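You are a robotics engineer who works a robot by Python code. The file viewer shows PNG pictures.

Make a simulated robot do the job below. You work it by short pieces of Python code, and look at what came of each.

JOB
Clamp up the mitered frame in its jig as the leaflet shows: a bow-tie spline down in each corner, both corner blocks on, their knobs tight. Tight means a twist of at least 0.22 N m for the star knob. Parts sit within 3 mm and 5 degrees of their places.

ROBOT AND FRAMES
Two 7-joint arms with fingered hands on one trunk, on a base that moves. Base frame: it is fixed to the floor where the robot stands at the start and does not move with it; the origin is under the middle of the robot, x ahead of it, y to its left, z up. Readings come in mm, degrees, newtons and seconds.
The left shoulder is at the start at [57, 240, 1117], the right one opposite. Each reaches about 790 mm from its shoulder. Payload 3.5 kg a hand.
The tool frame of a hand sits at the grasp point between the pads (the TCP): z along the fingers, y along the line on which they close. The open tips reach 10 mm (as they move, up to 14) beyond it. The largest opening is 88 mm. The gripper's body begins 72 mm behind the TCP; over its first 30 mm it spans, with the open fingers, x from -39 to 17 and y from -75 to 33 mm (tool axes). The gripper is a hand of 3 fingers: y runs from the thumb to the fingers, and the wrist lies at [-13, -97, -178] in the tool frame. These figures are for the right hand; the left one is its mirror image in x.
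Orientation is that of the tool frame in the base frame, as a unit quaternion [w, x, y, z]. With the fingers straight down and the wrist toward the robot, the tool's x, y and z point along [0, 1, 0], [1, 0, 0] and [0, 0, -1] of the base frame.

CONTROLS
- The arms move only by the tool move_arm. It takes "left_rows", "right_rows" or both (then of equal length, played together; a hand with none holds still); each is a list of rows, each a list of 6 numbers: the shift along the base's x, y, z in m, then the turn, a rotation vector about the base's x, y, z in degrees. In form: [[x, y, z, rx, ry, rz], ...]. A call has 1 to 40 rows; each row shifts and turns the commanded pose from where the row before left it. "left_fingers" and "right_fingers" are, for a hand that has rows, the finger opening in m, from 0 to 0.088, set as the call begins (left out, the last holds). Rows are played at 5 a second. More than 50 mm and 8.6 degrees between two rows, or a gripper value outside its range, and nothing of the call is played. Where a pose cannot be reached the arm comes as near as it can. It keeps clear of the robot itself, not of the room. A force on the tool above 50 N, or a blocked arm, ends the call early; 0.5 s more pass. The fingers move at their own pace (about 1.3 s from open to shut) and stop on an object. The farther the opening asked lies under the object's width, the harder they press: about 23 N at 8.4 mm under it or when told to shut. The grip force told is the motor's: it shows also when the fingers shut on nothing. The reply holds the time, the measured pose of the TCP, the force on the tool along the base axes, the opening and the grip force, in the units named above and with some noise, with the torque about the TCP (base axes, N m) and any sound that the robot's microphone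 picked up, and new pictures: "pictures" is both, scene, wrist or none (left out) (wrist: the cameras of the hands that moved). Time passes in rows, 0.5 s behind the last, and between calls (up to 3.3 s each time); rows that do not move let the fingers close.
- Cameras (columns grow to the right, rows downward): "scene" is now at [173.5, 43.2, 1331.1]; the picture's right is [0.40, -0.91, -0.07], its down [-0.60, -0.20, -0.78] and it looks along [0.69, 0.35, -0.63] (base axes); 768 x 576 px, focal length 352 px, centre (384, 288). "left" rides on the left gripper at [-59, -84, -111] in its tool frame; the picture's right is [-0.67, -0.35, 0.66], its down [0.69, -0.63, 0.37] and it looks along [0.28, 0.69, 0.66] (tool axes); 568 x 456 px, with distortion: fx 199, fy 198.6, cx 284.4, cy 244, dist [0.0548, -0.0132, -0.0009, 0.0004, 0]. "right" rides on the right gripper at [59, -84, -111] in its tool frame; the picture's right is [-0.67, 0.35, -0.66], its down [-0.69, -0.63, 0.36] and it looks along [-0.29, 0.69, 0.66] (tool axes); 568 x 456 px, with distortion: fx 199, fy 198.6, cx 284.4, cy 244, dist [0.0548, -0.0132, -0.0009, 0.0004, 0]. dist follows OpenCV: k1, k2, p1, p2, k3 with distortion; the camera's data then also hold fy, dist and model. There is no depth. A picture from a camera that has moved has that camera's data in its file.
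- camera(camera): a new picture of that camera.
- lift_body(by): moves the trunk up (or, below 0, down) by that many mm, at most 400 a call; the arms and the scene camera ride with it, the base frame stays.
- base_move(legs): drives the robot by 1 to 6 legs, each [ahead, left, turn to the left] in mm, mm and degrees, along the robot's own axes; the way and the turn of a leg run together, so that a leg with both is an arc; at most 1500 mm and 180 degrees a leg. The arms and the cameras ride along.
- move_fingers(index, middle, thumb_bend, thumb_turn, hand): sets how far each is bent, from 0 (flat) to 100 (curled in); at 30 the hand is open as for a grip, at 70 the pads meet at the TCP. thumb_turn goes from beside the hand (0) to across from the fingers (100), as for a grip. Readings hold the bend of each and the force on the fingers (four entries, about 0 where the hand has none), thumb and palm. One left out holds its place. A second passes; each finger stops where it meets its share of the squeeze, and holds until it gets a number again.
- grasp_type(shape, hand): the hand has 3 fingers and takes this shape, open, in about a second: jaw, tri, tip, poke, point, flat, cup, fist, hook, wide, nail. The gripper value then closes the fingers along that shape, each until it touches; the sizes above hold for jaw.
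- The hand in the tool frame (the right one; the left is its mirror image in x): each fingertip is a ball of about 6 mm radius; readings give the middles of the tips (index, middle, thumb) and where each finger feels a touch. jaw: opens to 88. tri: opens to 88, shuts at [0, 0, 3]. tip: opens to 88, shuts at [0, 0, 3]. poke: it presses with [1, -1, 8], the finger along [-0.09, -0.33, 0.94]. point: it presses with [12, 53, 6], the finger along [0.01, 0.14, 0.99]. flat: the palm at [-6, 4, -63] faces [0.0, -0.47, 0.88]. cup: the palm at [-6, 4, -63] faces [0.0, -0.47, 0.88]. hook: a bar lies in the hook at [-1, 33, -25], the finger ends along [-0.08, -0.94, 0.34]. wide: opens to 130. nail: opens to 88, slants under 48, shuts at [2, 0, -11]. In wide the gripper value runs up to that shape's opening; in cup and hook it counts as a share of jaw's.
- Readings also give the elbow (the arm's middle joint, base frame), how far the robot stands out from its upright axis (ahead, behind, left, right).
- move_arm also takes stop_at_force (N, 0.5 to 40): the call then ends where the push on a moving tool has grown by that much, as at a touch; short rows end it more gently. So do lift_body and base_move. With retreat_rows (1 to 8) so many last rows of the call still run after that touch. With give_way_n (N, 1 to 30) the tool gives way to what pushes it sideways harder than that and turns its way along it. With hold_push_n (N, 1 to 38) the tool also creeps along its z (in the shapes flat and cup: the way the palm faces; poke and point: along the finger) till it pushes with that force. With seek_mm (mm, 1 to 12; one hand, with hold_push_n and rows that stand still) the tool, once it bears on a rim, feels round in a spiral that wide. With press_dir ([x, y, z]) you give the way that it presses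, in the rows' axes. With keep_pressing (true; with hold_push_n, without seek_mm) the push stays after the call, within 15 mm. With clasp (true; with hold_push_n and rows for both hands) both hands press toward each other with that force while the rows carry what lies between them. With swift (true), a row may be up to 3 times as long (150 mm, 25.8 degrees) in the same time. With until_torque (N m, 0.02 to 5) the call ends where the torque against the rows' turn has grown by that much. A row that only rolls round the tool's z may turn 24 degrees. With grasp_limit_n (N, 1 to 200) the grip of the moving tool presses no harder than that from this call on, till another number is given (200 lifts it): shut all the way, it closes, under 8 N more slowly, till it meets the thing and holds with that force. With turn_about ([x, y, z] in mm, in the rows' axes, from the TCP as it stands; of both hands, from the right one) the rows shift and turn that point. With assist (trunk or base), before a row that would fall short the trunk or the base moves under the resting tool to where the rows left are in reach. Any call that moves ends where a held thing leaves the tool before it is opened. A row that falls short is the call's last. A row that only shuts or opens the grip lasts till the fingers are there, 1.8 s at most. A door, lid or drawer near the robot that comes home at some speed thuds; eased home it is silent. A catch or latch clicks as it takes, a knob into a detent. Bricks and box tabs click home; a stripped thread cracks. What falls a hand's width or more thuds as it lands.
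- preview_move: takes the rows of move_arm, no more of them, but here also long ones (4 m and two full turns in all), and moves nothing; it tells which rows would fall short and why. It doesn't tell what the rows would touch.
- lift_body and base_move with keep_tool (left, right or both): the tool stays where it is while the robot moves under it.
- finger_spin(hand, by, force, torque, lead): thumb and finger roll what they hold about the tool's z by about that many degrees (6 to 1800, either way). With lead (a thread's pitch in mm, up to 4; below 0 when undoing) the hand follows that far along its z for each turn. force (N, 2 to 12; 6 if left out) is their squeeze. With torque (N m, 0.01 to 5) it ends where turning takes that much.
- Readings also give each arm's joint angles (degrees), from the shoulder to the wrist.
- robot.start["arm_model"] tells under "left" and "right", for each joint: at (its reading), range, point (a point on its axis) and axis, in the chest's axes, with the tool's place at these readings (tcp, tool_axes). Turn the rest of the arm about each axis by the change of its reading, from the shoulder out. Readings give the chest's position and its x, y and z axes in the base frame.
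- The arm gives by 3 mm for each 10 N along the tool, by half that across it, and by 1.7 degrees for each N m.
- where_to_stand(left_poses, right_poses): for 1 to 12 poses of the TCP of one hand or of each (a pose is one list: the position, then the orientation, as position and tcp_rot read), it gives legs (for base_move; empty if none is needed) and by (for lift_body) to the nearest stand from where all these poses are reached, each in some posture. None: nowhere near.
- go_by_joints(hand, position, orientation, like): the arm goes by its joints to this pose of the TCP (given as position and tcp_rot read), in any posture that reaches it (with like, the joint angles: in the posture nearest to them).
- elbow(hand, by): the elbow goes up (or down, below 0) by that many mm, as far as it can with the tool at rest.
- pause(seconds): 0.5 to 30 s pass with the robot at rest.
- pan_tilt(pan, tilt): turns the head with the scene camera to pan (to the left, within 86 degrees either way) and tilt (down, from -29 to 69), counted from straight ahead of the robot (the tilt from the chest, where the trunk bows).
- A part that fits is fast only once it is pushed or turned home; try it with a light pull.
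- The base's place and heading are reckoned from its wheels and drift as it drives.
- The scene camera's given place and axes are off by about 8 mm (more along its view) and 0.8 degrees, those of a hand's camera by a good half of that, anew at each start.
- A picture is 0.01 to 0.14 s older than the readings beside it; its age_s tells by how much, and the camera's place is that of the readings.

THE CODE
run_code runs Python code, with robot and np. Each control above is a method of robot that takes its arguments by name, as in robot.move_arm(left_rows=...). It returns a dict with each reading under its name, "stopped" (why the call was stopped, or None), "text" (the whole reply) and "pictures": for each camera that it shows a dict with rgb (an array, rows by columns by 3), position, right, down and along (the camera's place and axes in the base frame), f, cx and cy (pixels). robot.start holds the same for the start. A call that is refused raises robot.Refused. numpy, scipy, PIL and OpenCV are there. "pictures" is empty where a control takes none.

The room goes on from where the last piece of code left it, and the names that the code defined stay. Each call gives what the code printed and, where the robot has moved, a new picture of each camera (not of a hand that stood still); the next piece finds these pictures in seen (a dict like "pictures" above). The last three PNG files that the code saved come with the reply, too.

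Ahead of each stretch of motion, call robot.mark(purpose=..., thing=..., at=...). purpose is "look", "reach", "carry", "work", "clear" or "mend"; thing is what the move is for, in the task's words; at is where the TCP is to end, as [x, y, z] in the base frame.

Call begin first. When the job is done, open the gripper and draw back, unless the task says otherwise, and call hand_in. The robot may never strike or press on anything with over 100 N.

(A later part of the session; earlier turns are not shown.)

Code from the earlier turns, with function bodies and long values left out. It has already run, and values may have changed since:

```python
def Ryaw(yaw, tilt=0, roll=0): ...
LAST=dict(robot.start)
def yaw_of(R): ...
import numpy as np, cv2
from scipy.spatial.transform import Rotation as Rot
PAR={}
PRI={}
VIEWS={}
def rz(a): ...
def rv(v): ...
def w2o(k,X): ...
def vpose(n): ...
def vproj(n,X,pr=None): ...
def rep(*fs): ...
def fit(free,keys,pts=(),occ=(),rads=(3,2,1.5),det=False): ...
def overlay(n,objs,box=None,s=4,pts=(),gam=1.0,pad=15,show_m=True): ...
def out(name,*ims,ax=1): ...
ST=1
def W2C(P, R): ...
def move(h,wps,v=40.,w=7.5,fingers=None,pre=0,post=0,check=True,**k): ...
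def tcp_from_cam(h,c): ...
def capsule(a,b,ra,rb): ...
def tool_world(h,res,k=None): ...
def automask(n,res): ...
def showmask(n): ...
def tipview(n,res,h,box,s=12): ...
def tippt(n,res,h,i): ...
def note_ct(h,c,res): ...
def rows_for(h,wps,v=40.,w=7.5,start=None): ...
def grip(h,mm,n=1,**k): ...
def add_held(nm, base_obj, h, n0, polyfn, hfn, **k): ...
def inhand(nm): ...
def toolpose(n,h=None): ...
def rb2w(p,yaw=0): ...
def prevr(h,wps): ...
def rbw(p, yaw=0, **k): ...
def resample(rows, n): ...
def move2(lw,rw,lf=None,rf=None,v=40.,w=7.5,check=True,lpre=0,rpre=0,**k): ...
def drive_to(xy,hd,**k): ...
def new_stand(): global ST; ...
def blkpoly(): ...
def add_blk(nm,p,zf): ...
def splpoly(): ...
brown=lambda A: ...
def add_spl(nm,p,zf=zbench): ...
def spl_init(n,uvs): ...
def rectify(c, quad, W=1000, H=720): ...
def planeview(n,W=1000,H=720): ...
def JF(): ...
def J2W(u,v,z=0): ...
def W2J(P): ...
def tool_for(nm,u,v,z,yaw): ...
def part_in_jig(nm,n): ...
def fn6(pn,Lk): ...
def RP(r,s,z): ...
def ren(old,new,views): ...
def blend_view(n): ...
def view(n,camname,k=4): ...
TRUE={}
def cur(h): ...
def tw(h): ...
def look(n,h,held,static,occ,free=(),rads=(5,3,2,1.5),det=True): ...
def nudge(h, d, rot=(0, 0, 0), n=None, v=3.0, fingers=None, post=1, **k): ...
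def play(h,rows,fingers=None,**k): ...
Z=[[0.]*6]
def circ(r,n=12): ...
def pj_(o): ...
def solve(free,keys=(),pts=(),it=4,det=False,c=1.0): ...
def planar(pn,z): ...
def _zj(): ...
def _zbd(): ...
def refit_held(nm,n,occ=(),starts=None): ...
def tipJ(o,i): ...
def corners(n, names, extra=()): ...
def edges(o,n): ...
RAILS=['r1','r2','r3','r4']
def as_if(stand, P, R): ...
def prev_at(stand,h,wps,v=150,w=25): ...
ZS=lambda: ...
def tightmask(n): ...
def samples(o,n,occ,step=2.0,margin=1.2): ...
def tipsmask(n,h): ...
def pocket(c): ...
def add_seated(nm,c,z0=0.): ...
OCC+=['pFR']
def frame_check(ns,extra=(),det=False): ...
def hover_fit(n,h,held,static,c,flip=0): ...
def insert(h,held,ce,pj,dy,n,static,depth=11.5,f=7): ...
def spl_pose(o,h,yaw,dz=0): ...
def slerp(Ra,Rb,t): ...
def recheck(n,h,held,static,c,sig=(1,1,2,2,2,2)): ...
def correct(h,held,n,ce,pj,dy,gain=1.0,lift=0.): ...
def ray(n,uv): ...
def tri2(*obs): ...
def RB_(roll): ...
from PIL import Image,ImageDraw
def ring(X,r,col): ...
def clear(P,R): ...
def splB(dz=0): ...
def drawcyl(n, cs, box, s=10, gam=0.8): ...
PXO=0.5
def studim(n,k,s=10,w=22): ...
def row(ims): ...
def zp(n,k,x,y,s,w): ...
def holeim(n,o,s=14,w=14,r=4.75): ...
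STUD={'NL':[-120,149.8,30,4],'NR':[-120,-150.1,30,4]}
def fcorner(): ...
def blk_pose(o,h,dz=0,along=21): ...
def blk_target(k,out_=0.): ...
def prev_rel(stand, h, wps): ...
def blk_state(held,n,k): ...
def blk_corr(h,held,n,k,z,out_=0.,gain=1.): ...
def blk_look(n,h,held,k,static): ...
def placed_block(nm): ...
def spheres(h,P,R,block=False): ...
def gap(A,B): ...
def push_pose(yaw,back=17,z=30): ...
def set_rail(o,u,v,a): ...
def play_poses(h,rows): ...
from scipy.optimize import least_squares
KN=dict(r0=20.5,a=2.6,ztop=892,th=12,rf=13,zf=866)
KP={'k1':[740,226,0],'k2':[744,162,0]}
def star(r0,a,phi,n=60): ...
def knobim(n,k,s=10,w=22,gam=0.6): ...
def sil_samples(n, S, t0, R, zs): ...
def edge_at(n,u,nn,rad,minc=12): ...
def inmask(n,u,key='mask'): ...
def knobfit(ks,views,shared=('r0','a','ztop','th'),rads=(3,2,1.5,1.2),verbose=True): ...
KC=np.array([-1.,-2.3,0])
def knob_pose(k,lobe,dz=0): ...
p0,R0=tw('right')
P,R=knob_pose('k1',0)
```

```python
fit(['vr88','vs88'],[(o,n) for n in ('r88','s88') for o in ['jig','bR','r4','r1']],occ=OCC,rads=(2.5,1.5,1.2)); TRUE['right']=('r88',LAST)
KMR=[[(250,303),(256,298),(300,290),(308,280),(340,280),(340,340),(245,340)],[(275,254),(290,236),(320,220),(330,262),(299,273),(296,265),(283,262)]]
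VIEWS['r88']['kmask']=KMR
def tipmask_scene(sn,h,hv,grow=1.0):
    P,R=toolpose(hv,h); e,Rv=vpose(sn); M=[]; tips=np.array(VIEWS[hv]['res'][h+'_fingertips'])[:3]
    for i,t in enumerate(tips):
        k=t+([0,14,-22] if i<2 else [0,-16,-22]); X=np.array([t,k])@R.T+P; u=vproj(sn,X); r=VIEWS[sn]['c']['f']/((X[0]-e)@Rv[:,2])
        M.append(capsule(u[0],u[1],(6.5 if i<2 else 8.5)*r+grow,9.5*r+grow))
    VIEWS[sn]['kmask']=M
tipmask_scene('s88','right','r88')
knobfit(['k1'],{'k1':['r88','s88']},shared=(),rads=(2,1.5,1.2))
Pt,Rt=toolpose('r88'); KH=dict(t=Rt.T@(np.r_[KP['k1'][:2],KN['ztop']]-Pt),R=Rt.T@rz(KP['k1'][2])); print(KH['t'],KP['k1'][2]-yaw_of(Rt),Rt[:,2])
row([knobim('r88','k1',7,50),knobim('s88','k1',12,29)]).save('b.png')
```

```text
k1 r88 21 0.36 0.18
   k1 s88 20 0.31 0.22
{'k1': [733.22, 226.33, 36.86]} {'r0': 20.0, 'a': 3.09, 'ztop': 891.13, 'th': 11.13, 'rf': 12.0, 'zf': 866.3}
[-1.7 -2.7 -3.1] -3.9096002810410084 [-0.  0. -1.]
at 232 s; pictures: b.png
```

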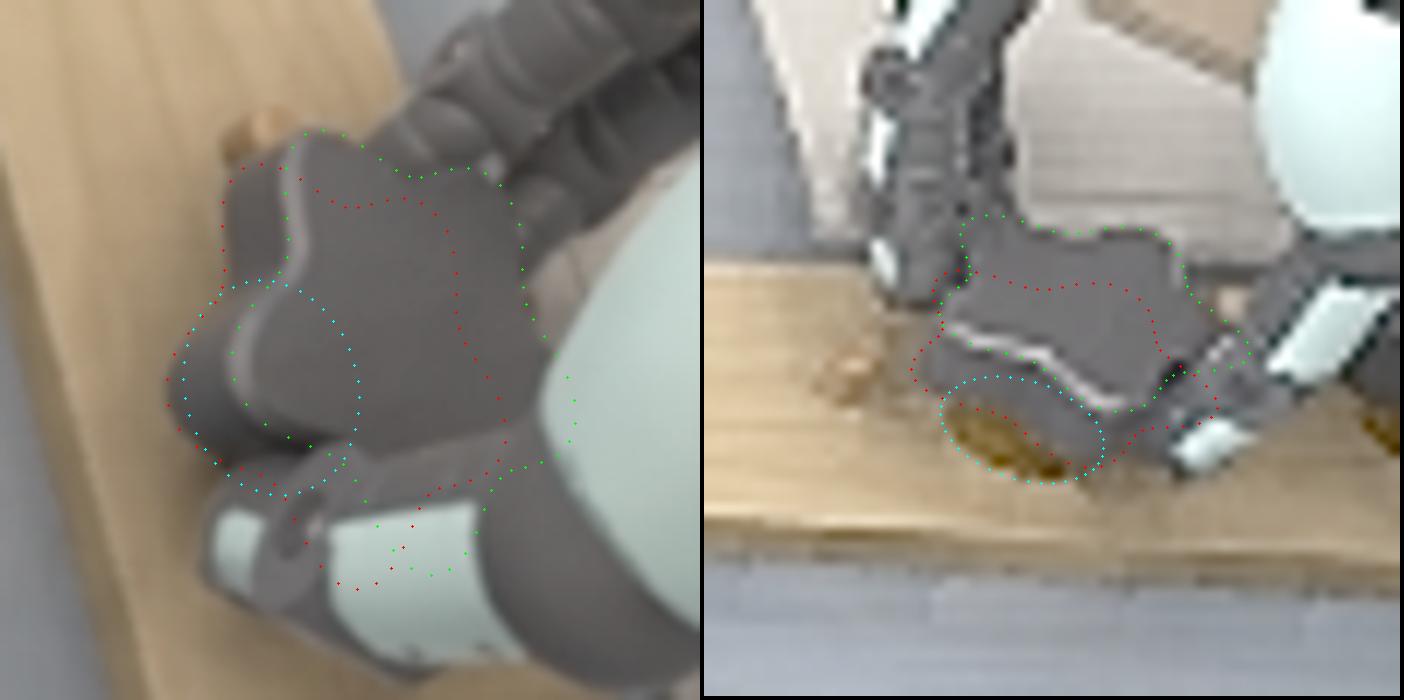

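```python
KHH=24.8
def knob_tool(k,zbot,yaw):
    # tool pose that puts the held knob upright over stud k with its foot at zbot above the jig
    Rk=Ryaw(yaw)@KH['R']; w=np.cross(Rk[:,2],[0,0,1]); R=Rot.from_rotvec(w).as_matrix()@Ryaw(yaw)
    return J2W(STUD[k][0],STUD[k][1],zbot+KHH)-R@KH['t'],R
PT,RT=knob_tool('NR',37,146); p0,R0=tw('right'); print(PT)
robot.mark(purpose="carry",thing="star knob",at=list(w2o(ST,PT-[0,0,9])))
wps=[(p0+[0,0,22],R0),(np.r_[(p0*.85+PT*.15)[:2],946],slerp(R0,RT,0.12)),(np.r_[(p0*.08+PT*.92)[:2],950],slerp(R0,RT,0.93)),(PT,RT)]
res=move('right',wps,v=30,w=8,post=1)
print(LAST['right_fingertips'],LAST['right_finger forces'])
view('r89','right'); view('s89','scene')
def heldknobim(n,hv,k,s=10,w=22,gam=0.6):
    Pt,Rt=toolpose(hv); t=Pt+Rt@KH['t']; R=Rt@KH['R']; p=vproj(n,t-[0,0,15])[0].astype(int); box=[p[0]-w,p[1]-w,p[0]+w,p[1]+w]
    im=drawcyl(n,[(t+R@[0,0,-KHH],KN['rf'],'cyan',R),(J2W(STUD[k][0],STUD[k][1],30),3.1,'yellow'),(J2W(STUD[k][0],STUD[k][1],20),4,'magenta')],box,s,gam); dr=ImageDraw.Draw(im); S=star(KN['r0'],KN['a'],0)
    for z,col in ((0,'lime'),(-KN['th'],'red')):
        for a in (vproj(n,t+np.c_[S,np.full(len(S),z)]@R.T)-box[:2]+PXO)*s: dr.ellipse([a[0]-1,a[1]-1,a[0]+1,a[1]+1],fill=col)
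    return im
row([heldknobim('r89','r89','NR',7,55),heldknobim('s89','r89','NR',12,32)]).save('a.png')
```

```text
[474.5 367.1 934.7]
t 235.7 stopped None base [26.7, 444.7, 6.2] chest [56.1, 450.2, 1118.0]
  right [478.9, 385.2, 937.4] yaw 148.1 z [-0.008, -0.002, -1.0] F [-0.1, -0.3, -1.0] T [-0.01, -0.03, 0.02] w 28.6 g 9.6
  >> ["right joints allow a turn about the tool's z of: [230.0, -10.0]"]
[[6.6, 19.3, 4.2], [-8.5, 18.7, 3.4], [0.3, -25.0, 3.6]] [6.7, 5.0, 0.0, 0.1, 10.0, 0.0]
at 236 s; pictures: scene, right, a.png
```

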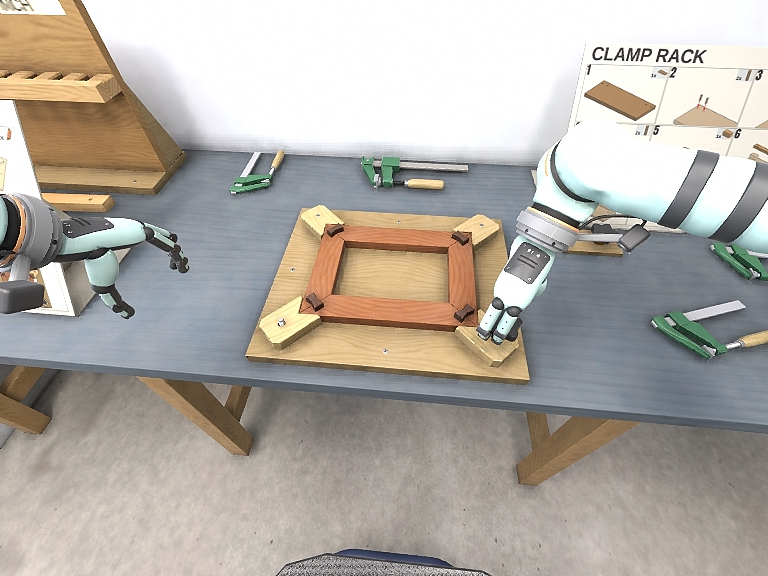

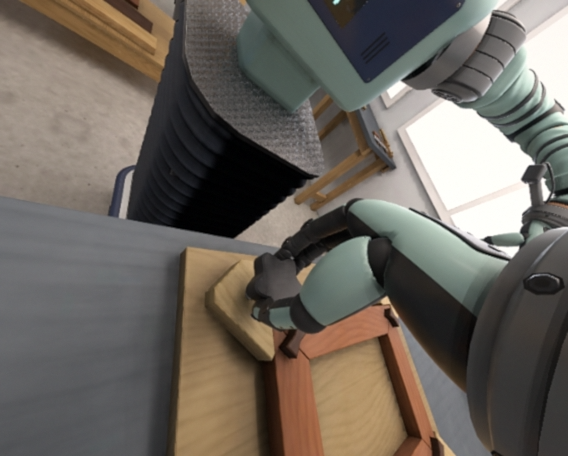

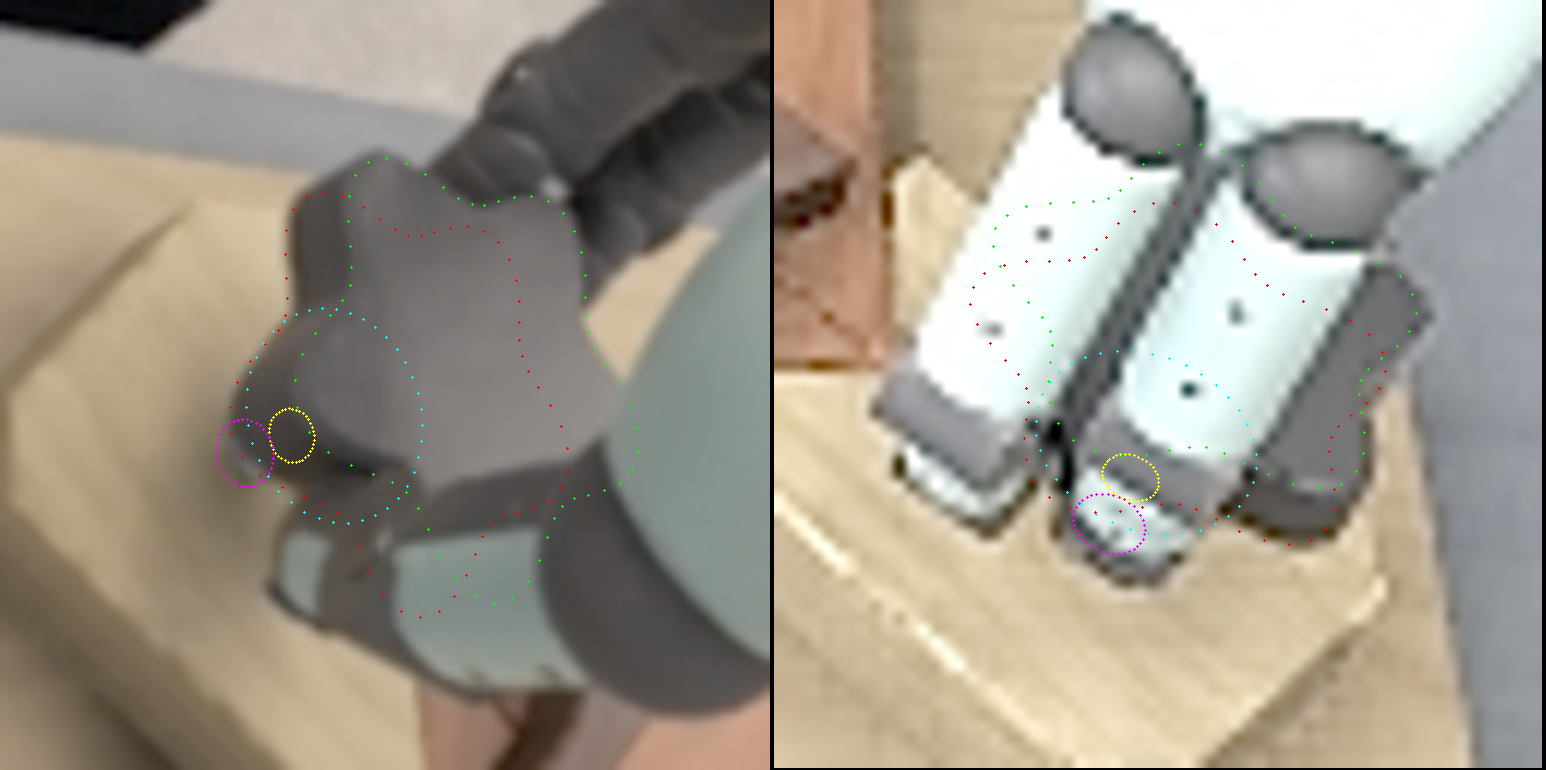

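```python
def heldknobfit(hv,views,sig=(1,1,.4,1.,1.,2),rads=(2,1.5,1.2)):
    t0=KH['t'].copy(); R0=KH['R'].copy(); x=np.zeros(6); S=star(KN['r0'],KN['a'],0); lev=np.array([-KN['th']*f for f in (0,.33,.66,1)]); Pt,Rt=toolpose(hv)
    pose=lambda x:(Pt+Rt@(t0+x[:3]),Rt@rv(x[3:])@R0)
    for rad in rads:
        t,R=pose(x); M=[]
        for n in views:
            L=[]
            for i,l,nn,u in sil_samples(n,S,t,R,lev):
                if inmask(n,u,'kmask'): continue
                e=edge_at(n,u,nn,rad)
                if e is not None: L.append((i,l,*nn,*e))
            if L: M.append((n,np.array(L)))
        def f(x,det=False):
            t,R=pose(x); r=[]
            for n,L in M:
                r.append(((vproj(n,t+np.c_[S[L[:,0].astype(int)],lev[L[:,1].astype(int)]]@R.T)-L[:,4:6])*L[:,2:4]).sum(1))
                if det: print('  ',n,len(L),round(float(np.sqrt((r[-1]**2).mean())),2))
            return np.concatenate(r+[0.4*x/np.array(sig)])
        x=least_squares(f,x,loss='cauchy',f_scale=0.5).x
    f(x,True); KH['t']=t0+x[:3]; KH['R']=rv(x[3:])@R0; print('shift',x.round(2),'t',KH['t'].round(2))
def knob_state(hv,k):
    Pt,Rt=toolpose(hv); t=Pt+Rt@KH['t']; R=Rt@KH['R']; b=W2J(t+R@[0,0,-KHH]); ax=rz(-PAR['jig'][2])@R[:,2]
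    print('foot',b.round(2).tolist(),'to stud',(np.array(STUD[k][:2])-b[:2]).round(2).tolist(),'lean',np.degrees(ax[:2]).round(2).tolist(),'tool yaw',round(yaw_of(Rt),1)); return b,ax
VIEWS['r89']['mask']=list(VIEWS['r89']['mask'])+[[(244,282),(254,253),(270,249),(310,260),(310,310),(246,305)]]
fit(['vr89'],[(o,'r89') for o in ['jig','qR','r4','r1','r2','r3','pNR']],occ=OCC,rads=(3,2,1.5,1.2),det=True); rep('vr89'); TRUE['right']=('r89',LAST)
VIEWS['r89']['kmask']=KMR+[[(240,292),(262,292),(262,305),(240,305)]]
knob_state('r89','NR'); heldknobfit('r89',['r89']); knob_state('r89','NR')
row([heldknobim('r89','r89','NR',7,55),heldknobim('s89','r89','NR',12,32)]).save('a.png')
out('b.png',overlay('r89',['jig','qR','r4','r1','r2','r3','pNR'],box=[160,230,460,456],s=4,gam=0.8))
```

```text
jig r89 111 rms 0.29 med 0.19
   qR r89 112 rms 0.53 med 0.51
   r4 r89 64 rms 0.37 med 0.22
   r1 r89 13 rms 0.71 med 0.80
   r2 r89 147 rms 0.27 med 0.17
   r3 r89 46 rms 0.35 med 0.30
   pNR r89 17 rms 0.64 med 0.38
vr89 [-1.0, 1.1, -0.92, 0.0, 0.05, 0.01] +- [0.15, 0.2, 0.19, 0.06, 0.04, 0.04]
foot [-119.52, -150.62, 38.36] to stud [-0.48, 0.52] lean [0.34, -0.15] tool yaw 145.8
   r89 23 0.33
shift [ 0.2  0.7 -0.   0.4  1.1 -0.9] t [-1.5 -2.1 -3.1]
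foot [-120.34, -150.89, 38.39] to stud [0.34, 0.79] lean [0.73, 1.0] tool yaw 145.8
at 236 s; pictures: a.png, b.png
```

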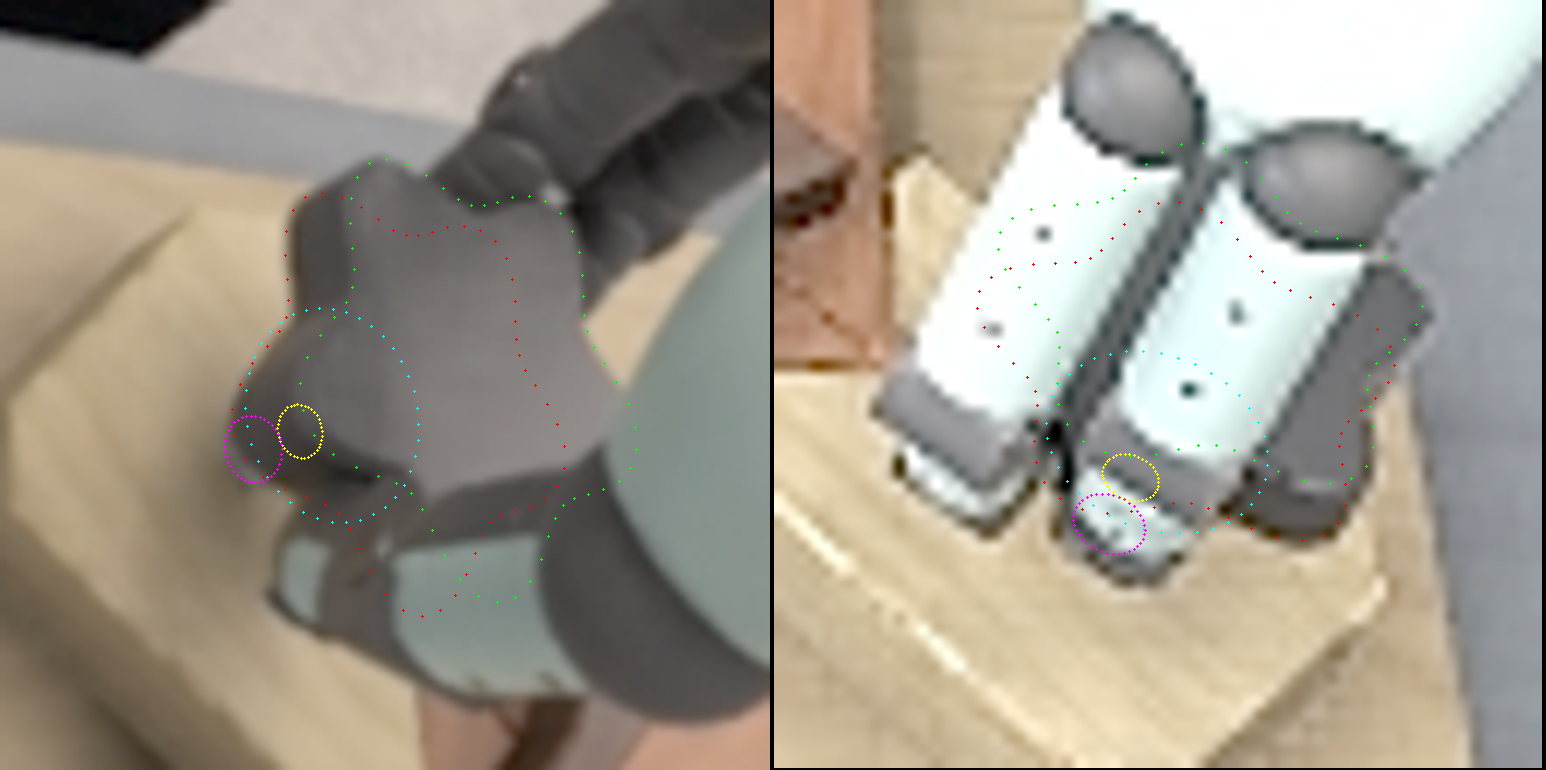

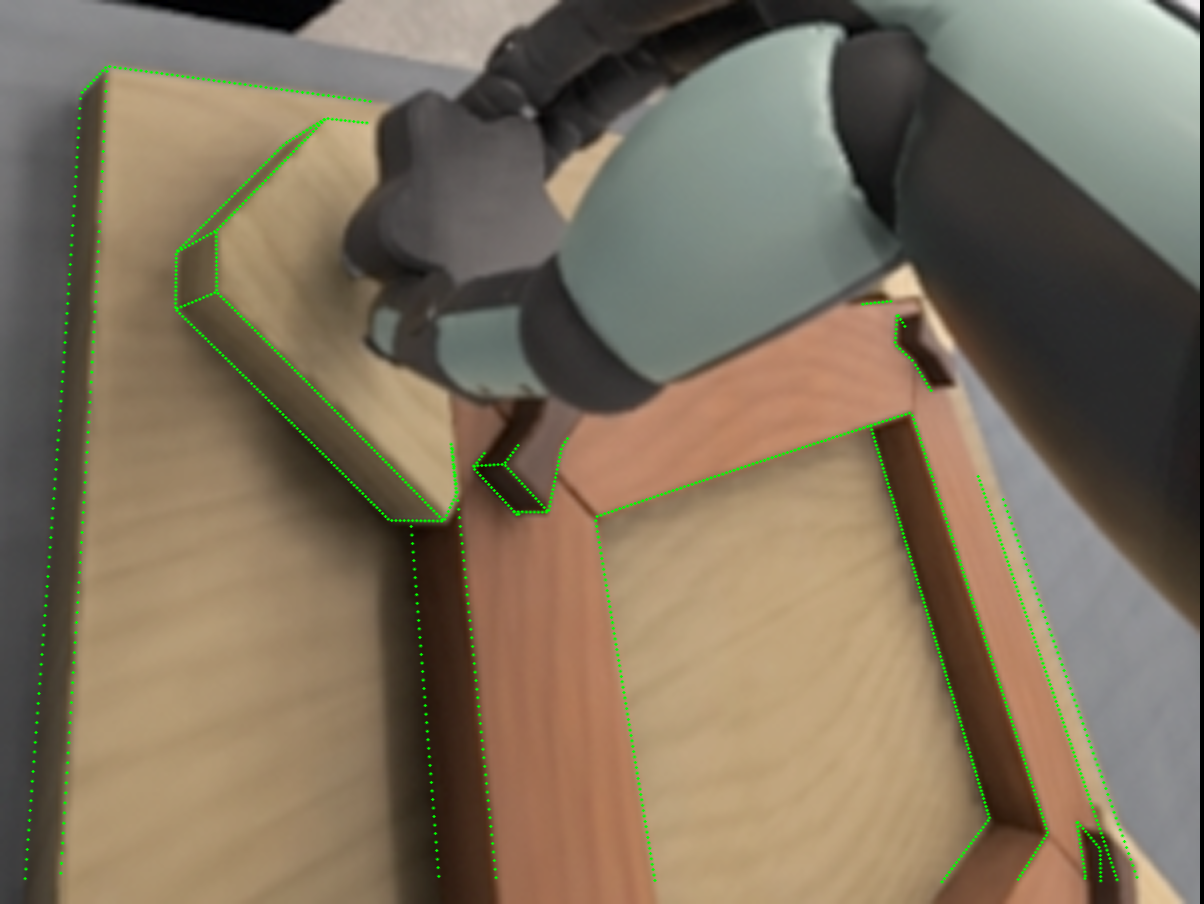

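```python
KH['R']=Rot.from_matrix([KH['R'],toolpose('r88')[1].T@rz(KP['k1'][2])]).mean().as_matrix(); KH['t']=np.array([-1.55,-2.3,-3.1])
res=play('right',nudge('right',[0.0,0.7,-5.5],n=2)+nudge('right',[0,0,-13],v=1.3),stop_at_force=3)
KST=['jig','qR','r4','r1','r2','r3','pNR']
def knob_look(n,k,static,refit=True):
    view(n,'right'); VIEWS[n]['mask']=list(VIEWS[n]['mask'])+[[(243,282),(254,252),(270,248),(310,260),(310,310),(245,305)]]
    fit(['v'+n],[(o,n) for o in static],occ=OCC,rads=(3,2,1.5,1.2)); rep('v'+n); TRUE['right']=(n,LAST); VIEWS[n]['kmask']=KMR
    if refit: heldknobfit(n,[n],sig=(.7,.7,.7,1,1,2))
    r=knob_state(n,k); view('s'+n[1:],'scene')
    row([heldknobim(n,n,k,7,55),heldknobim('s'+n[1:],n,k,12,32)]).save('a.png'); return r
knob_look('r90','NR',KST)
```

```text
t 237.9 stopped stopped in row 9 (right hand): the force on the tool changed by as much as was asked; the commanded pose now lies on the row's line, as far along as the tool got base [26.7, 444.7, 6.2] chest [56.1, 450.5, 1117.9]
  right [479.6, 385.7, 923.7] yaw 148.2 z [-0.009, -0.0, -1.0] F [-1.3, 0.9, -1.6] T [0.03, 0.01, 0.0] w 28.6 g 9.7
  >> ["right joints allow a turn about the tool's z of: [230.0, -20.0]", "stopped in row 9 (right hand): the force on the tool changed by as much as was asked; the commanded pose now lies on the row's line, as far along as the tool got"]
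  ff [7.5, 5.5, 0.0, 0.0, 9.6, 0.1] mean None
vr90 [-0.5, 0.92, -0.94, -0.05, 0.1, 0.06] +- [0.14, 0.2, 0.18, 0.06, 0.04, 0.04]
   r90 20 0.33
shift [ 0.1  0.3  0.   0.1  0.2 -0.1] t [-1.5 -2.  -3.1]
foot [-120.04, -149.99, 25.67] to stud [0.04, -0.11] lean [0.74, 0.58] tool yaw 145.7
at 238 s; pictures: scene, right, a.png
```

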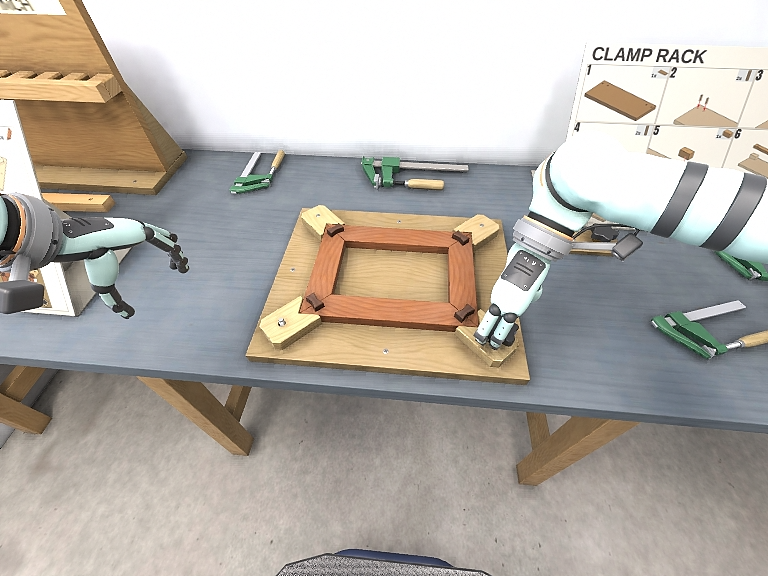

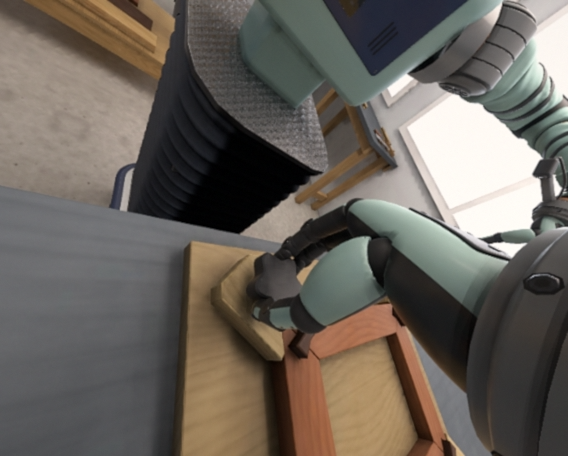

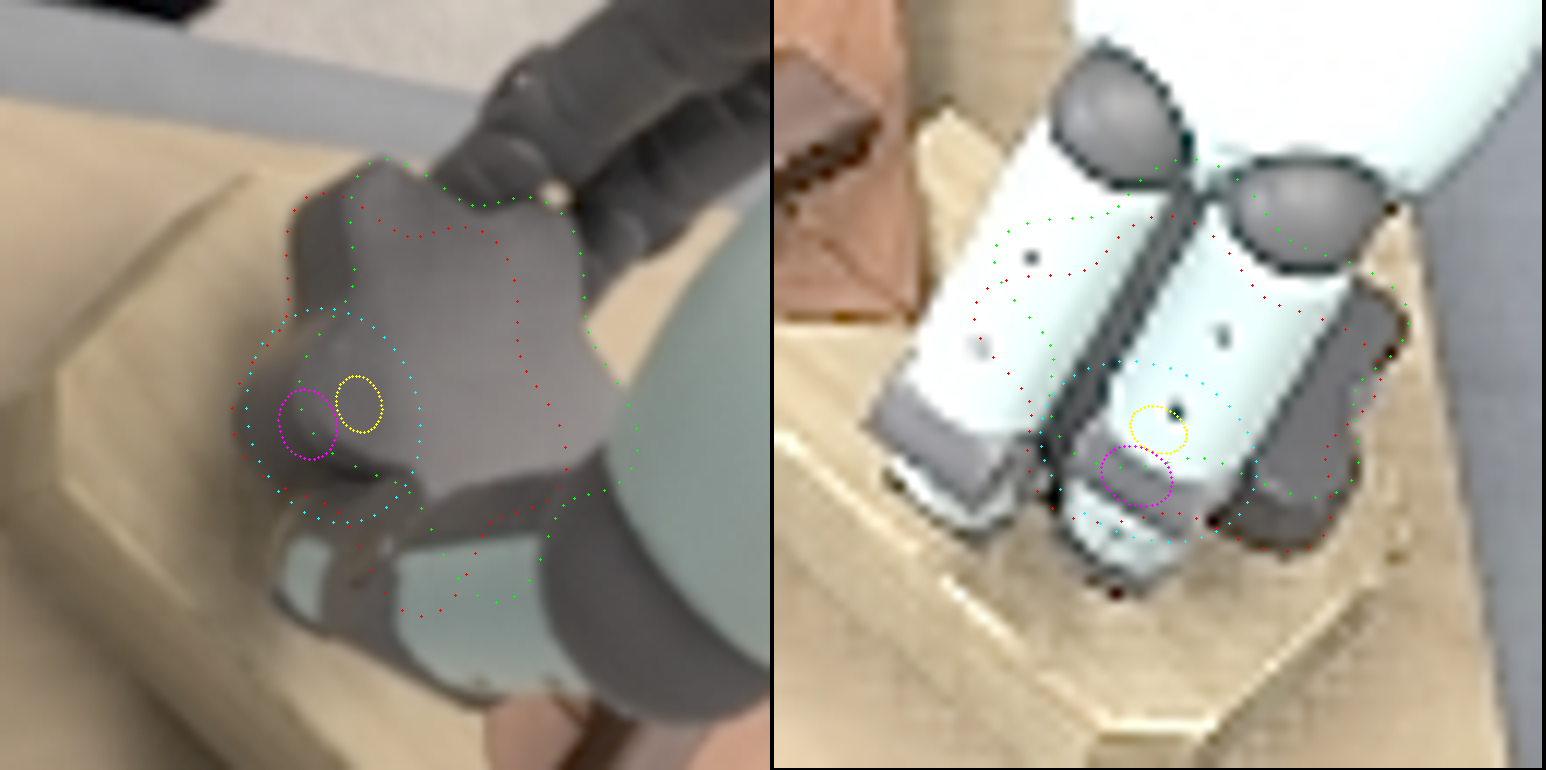

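```python
def about():
    p,R=cur('right'); return [float(a) for a in R@KH['t']]
def turn(deg,step,**k):
    n=int(np.ceil(abs(deg)/step)); rows=[[0.,0.,0.,0.,0.,float(deg/n)]]*n
    return play('right',rows,turn_about=about(),**k)
robot.mark(purpose="work",thing="star knob",at=LAST['right_position'])
print(about())
try: res=turn(-198,12.5,hold_push_n=2.5,until_torque=0.15)
except robot.Refused as e: print('refused',e); res=turn(-198,8.5,hold_push_n=2.5,until_torque=0.15)
print(res['text'])
KST2=['jig','qR','r4','r1','r3','bR']
knob_look('r91','NR',KST2)
```

```text
[2.529215799066255, 0.17308771378062196, 3.0724216672742615]
t 241.6 stopped None base [26.7, 444.7, 6.2] chest [56.6, 451.8, 1117.3]
  right [484.3, 386.2, 916.2] yaw -50.4 z [-0.002, 0.006, -1.0] F [0.6, 1.0, -18.0] T [0.09, 0.07, 0.03] w 24.6 g 9.8
  >> ["right joints allow a turn about the tool's z of: [30.0, -360.0]"]
  ff [8.5, 4.8, 0.0, 0.0, 9.6, 0.1] mean None
time: 241.6
left_position: [412.0, 799.1, 999.7]
left_tcp_rot: [-0.001, 0.788, 0.616, -0.002]
left_ft_force: [-0.1, -0.6, -0.4]
left_torque: [0.02, 0.02, 0.01]
left_width: 62.0
left_grasp_force: 0.1
left_shape: jaw
left_bend: [41.0, 41.0, 43.0, 99.0]
left_finger forces: [0.1, 0.0, 0.1, 0.0, 0.1, 0.0]
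left_fingertips: [[-5.1, 37.0, 3.7], [8.9, 37.6, 3.4], [0.2, -37.7, 1.8]]
left_joint angles: [124.6, 113.4, -112.1, 135.5, 100.0, -56.7, 44.7]
left_elbow: [69.0, 980.5, 1216.9]
right_position: [484.3, 386.2, 916.2]
right_tcp_rot: [-0.003, 0.941, 0.339, 0.0]
right_ft_force: [0.6, 1.0, -18.0]
right_torque: [0.09, 0.07, 0.03]
right_width: 24.6
right_grasp_force: 9.8
right_shape: jaw
right_bend: [59.0, 60.0, 56.0, 100.0]
right_finger forces: [8.5, 4.8, 0.0, 0.0, 9.6, 0.1]
right_fingertips: [[6.3, 16.6, 3.8], [-10.0, 16.6, 3.5], [-0.6, -22.3, 3.6]]
right_touch: [[4.2, 17.1, -0.8], [-7.6, 16.0, 0.0], [-0.4, -18.7, -0.6]]
right_joint angles: [142.8, 27.4, -132.8, 117.3, 118.7, -72.3, 174.5]
right_elbow: [361.2, 289.3, 1331.6]
right joints allow a turn about the tool's z of: [30.0, -360.0]
trunk travel left (down, up): [-196.0, 258.0]
robot x, y, heading: [26.7, 444.7, 6.2]
stands out: [482.0, 251.0, 598.0, 294.0]
chest position: [56.6, 451.8, 1117.3]
chest axes: [[0.9776, 0.1081, -0.1807], [-0.11, 0.9939, -0.0007], [0.1796, 0.0205, 0.9835]]
head pan, tilt: [4.1, 40.0]
vr91 [-1.12, -0.77, 0.82, 0.04, 0.05, -0.14] +- [0.11, 0.09, 0.1, 0.02, 0.04, 0.02]
   r91 2 0.23
shift [-0.   0.1 -0.1  0.  -0.   0.3] t [-1.5 -1.9 -3.2]
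foot [-119.86, -148.08, 18.04] to stud [-0.14, -2.02] lean [-0.17, -0.81] tool yaw -52.5
at 242 s; pictures: scene, right, a.png
```

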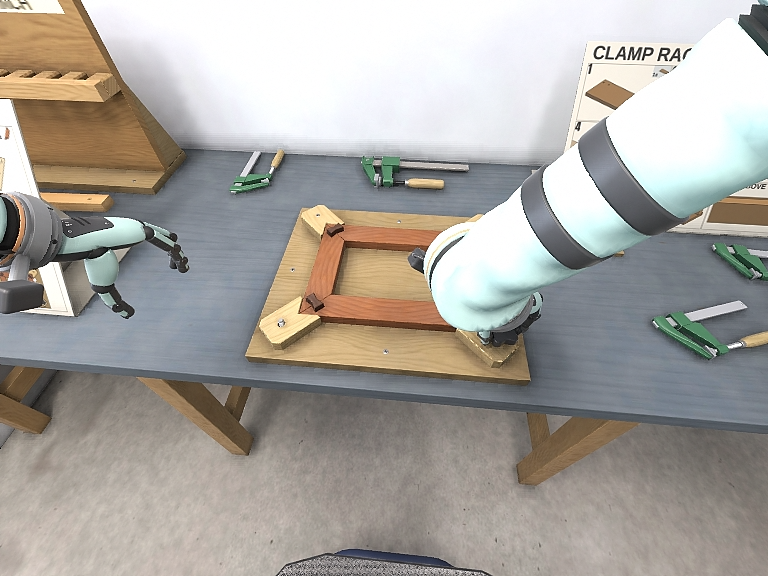

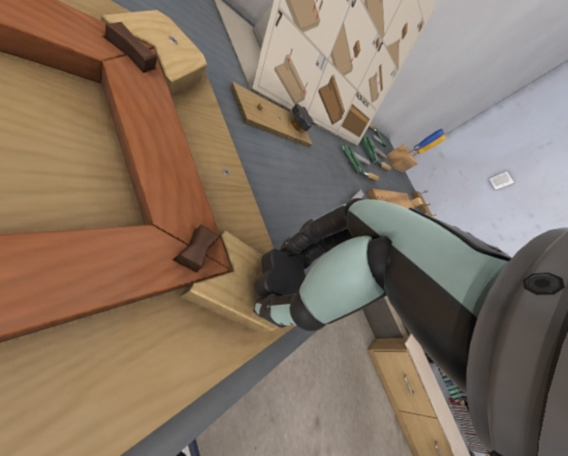

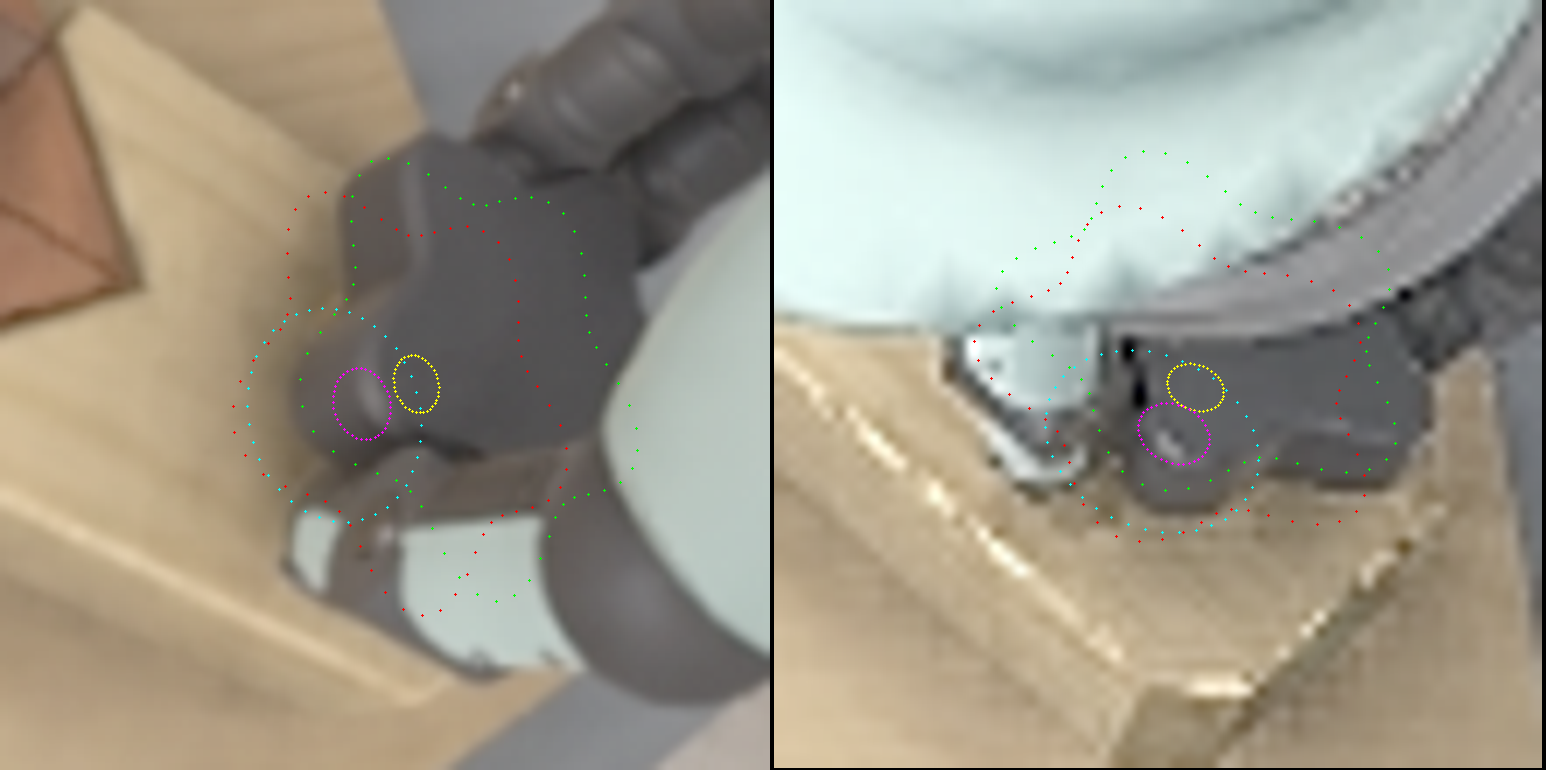

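```python
SK={}
def studknob_fit(k,views,z0,ph0,free=(0,1,2,3),rads=(3,2,1.5,1.2),verbose=True):
    x=np.array([z0,ph0,0,0.]); S=star(KN['r0'],KN['a'],0); lev=np.array([-KN['th']*f for f in (0,.33,.66,1)])
    pose=lambda x:(J2W(STUD[k][0]+x[2],STUD[k][1]+x[3],x[0]+KHH),rz(x[1]))
    for rad in rads:
        t,R=pose(x); M=[]
        for n in views:
            L=[]
            for i,l,nn,u in sil_samples(n,S,t,R,lev):
                if inmask(n,u,'kmask'): continue
                e=edge_at(n,u,nn,rad)
                if e is not None: L.append((i,l,*nn,*e))
            if L: M.append((n,np.array(L)))
        def f(x,det=False):
            t,R=pose(x); r=[]
            for n,L in M:
                r.append(((vproj(n,t+np.c_[S[L[:,0].astype(int)],lev[L[:,1].astype(int)]]@R.T)-L[:,4:6])*L[:,2:4]).sum(1))
                if det: print('  ',n,len(L),round(float(np.sqrt((r[-1]**2).mean())),2))
            return np.concatenate(r+[0.4*x[2:]/0.15])
        x=least_squares(f,x,loss='cauchy',f_scale=0.5).x
    r=f(x,verbose); SK[k]=x
    if verbose: print(k,'foot z, lobe angle, dx, dy',x.round(2))
    return (1/(1+(r*2.5)**2)).sum()
def studknobim(n,k,s=10,w=22,gam=0.6):
    x=SK[k]; t=J2W(STUD[k][0]+x[2],STUD[k][1]+x[3],x[0]+KHH); p=vproj(n,t-[0,0,12])[0].astype(int); box=[p[0]-w,p[1]-w,p[0]+w,p[1]+w]
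    im=drawcyl(n,[(t-[0,0,KHH],KN['rf'],'cyan')],box,s,gam); dr=ImageDraw.Draw(im); S=star(KN['r0'],KN['a'],x[1])
    for z,col in ((0,'lime'),(-KN['th'],'red')):
        for a in (vproj(n,t+np.c_[S,np.full(len(S),z)])-box[:2]+PXO)*s: dr.ellipse([a[0]-1,a[1]-1,a[0]+1,a[1]+1],fill=col)
    return im
VIEWS['r91']['kmask']=[[(250,301),(262,293),(300,285),(306,275),(340,275),(340,340),(245,340)],[(281,248),(290,232),(320,220),(330,262),(305,270)]]
VIEWS['s91']['kmask']=[[(470,300),(540,300),(540,328),(516,331),(495,332),(493,346),(470,346)]]
studknob_fit('NR',['r91','s91'],25,-56)
row([studknobim('r91','NR',7,55),studknobim('s91','NR',12,32)]).save('a.png')
print(W2J(tw('right')[0]),yaw_of(tw('right')[1]))
```

```text
r91 19 0.34
   s91 21 0.2
NR foot z, lobe angle, dx, dy [ 24.4 -55.3   0.1  -0.5]
[-117.6 -149.2   39.6] -52.45768010290988
at 242 s; pictures: a.png
```

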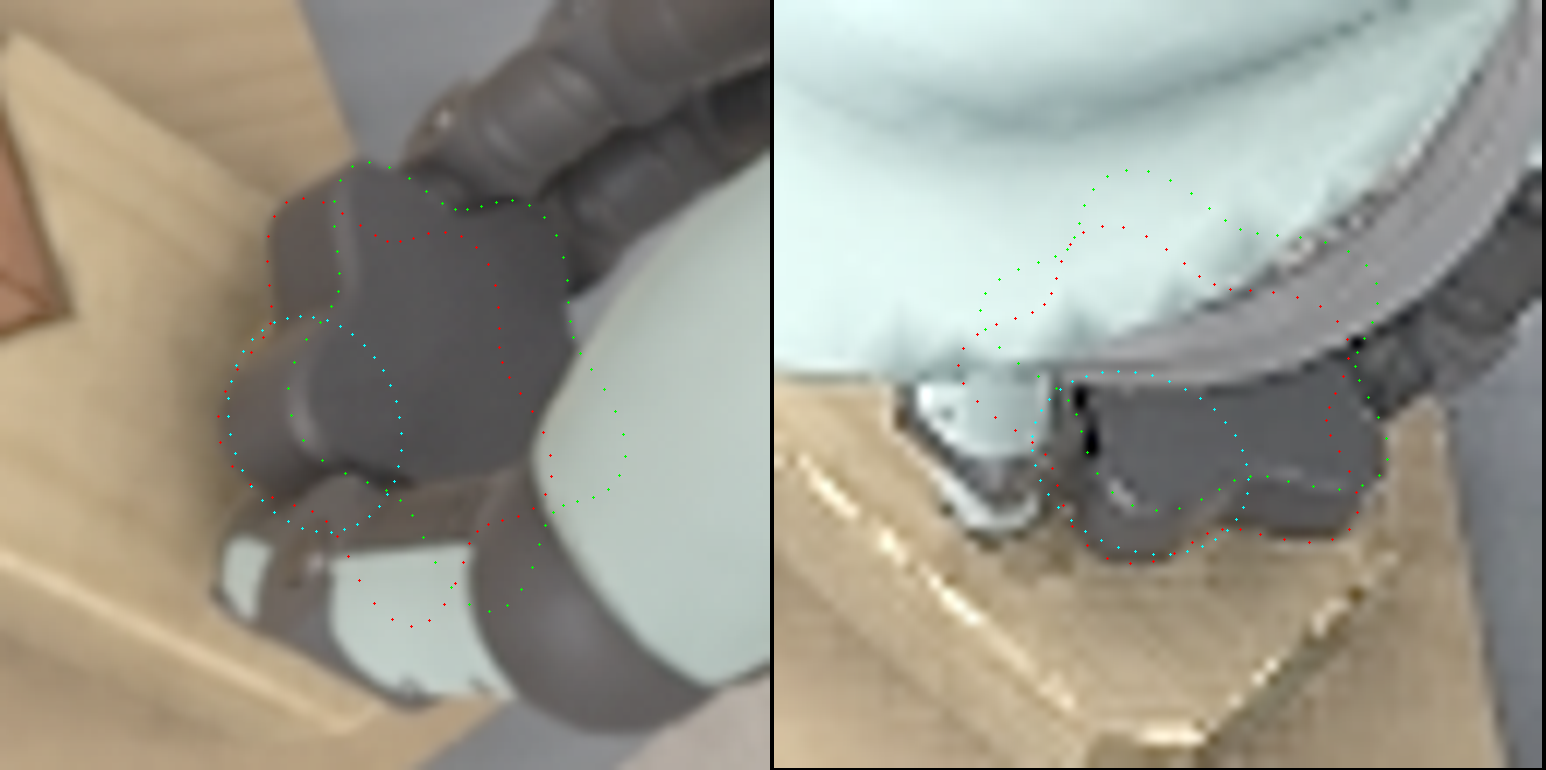

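```python
p,R=tw('right'); yj=rz(-PAR['jig'][2])@R[:,1]
res=play('right',Z*2+nudge('right',np.r_[yj[:2]*7,0],n=2),fingers=66)
print(LAST['right_fingertips'])
def knob_look2(n,k,static,z0,ph0,kmask=None,smask=None):
    view(n,'right'); sn='s'+n[1:]; view(sn,'scene'); c=vproj(n,J2W(STUD[k][0],STUD[k][1],z0+KHH-5))[0]
    VIEWS[n]['mask']=list(VIEWS[n]['mask'])+[[tuple(c+36*np.array([np.cos(a),np.sin(a)])) for a in np.arange(12)*np.pi/6]]
    fit(['v'+n],[(o,n) for o in static],occ=OCC,rads=(3,2,1.5,1.2)); rep('v'+n); TRUE['right']=(n,LAST)
    VIEWS[n]['kmask']=list(VIEWS[n]['mask'][:-1])+list(kmask or []); SK[k]=np.array([z0,ph0,0,0.]); tipmask_scene(sn,'right',n); VIEWS[sn]['kmask']+=list(smask or [])
    row([studknobim(n,k,7,55),studknobim(sn,k,12,32)]).save('a.png')
    P,R=toolpose(n); th=W2J(P+R@np.array(LAST['right_fingertips'][2])); d=th[:2]-STUD[k][:2]
    print('TCP',W2J(P).round(2),'yaw',round(yaw_of(R),1),'thumb r',round(np.hypot(*d),2),'angle(world)',round(np.degrees(np.arctan2(d[1],d[0]))+PAR['jig'][2],1),'z',round(th[2],1))
knob_look2('r92','NR',KST2,24.4,-55.3)
```

```text
t 245.8 stopped None base [26.7, 444.7, 6.2] chest [54.7, 451.7, 1118.3]
  right [488.1, 380.1, 922.4] yaw -50.4 z [0.007, -0.002, -1.0] F [0.2, 0.0, 0.3] T [0.04, -0.02, 0.03] w 67.7 g 0.0
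  >> ["right joints allow a turn about the tool's z of: [30.0, -120.0]"]
  ff [0.0, 0.0, 0.1, 0.1, 0.0, 0.1] mean None
[[5.1, 39.6, 3.2], [-8.6, 39.0, 3.4], [0.4, -40.5, 3.4]]
vr92 [-1.12, -0.78, 0.33, -0.03, 0.09, -0.15] +- [0.12, 0.09, 0.11, 0.03, 0.05, 0.02]
TCP [-114.5 -155.3   45.4] yaw -52.5 thumb r 33.15 angle(world) 123.9 z 41.7
at 246 s; pictures: scene, right, a.png
```

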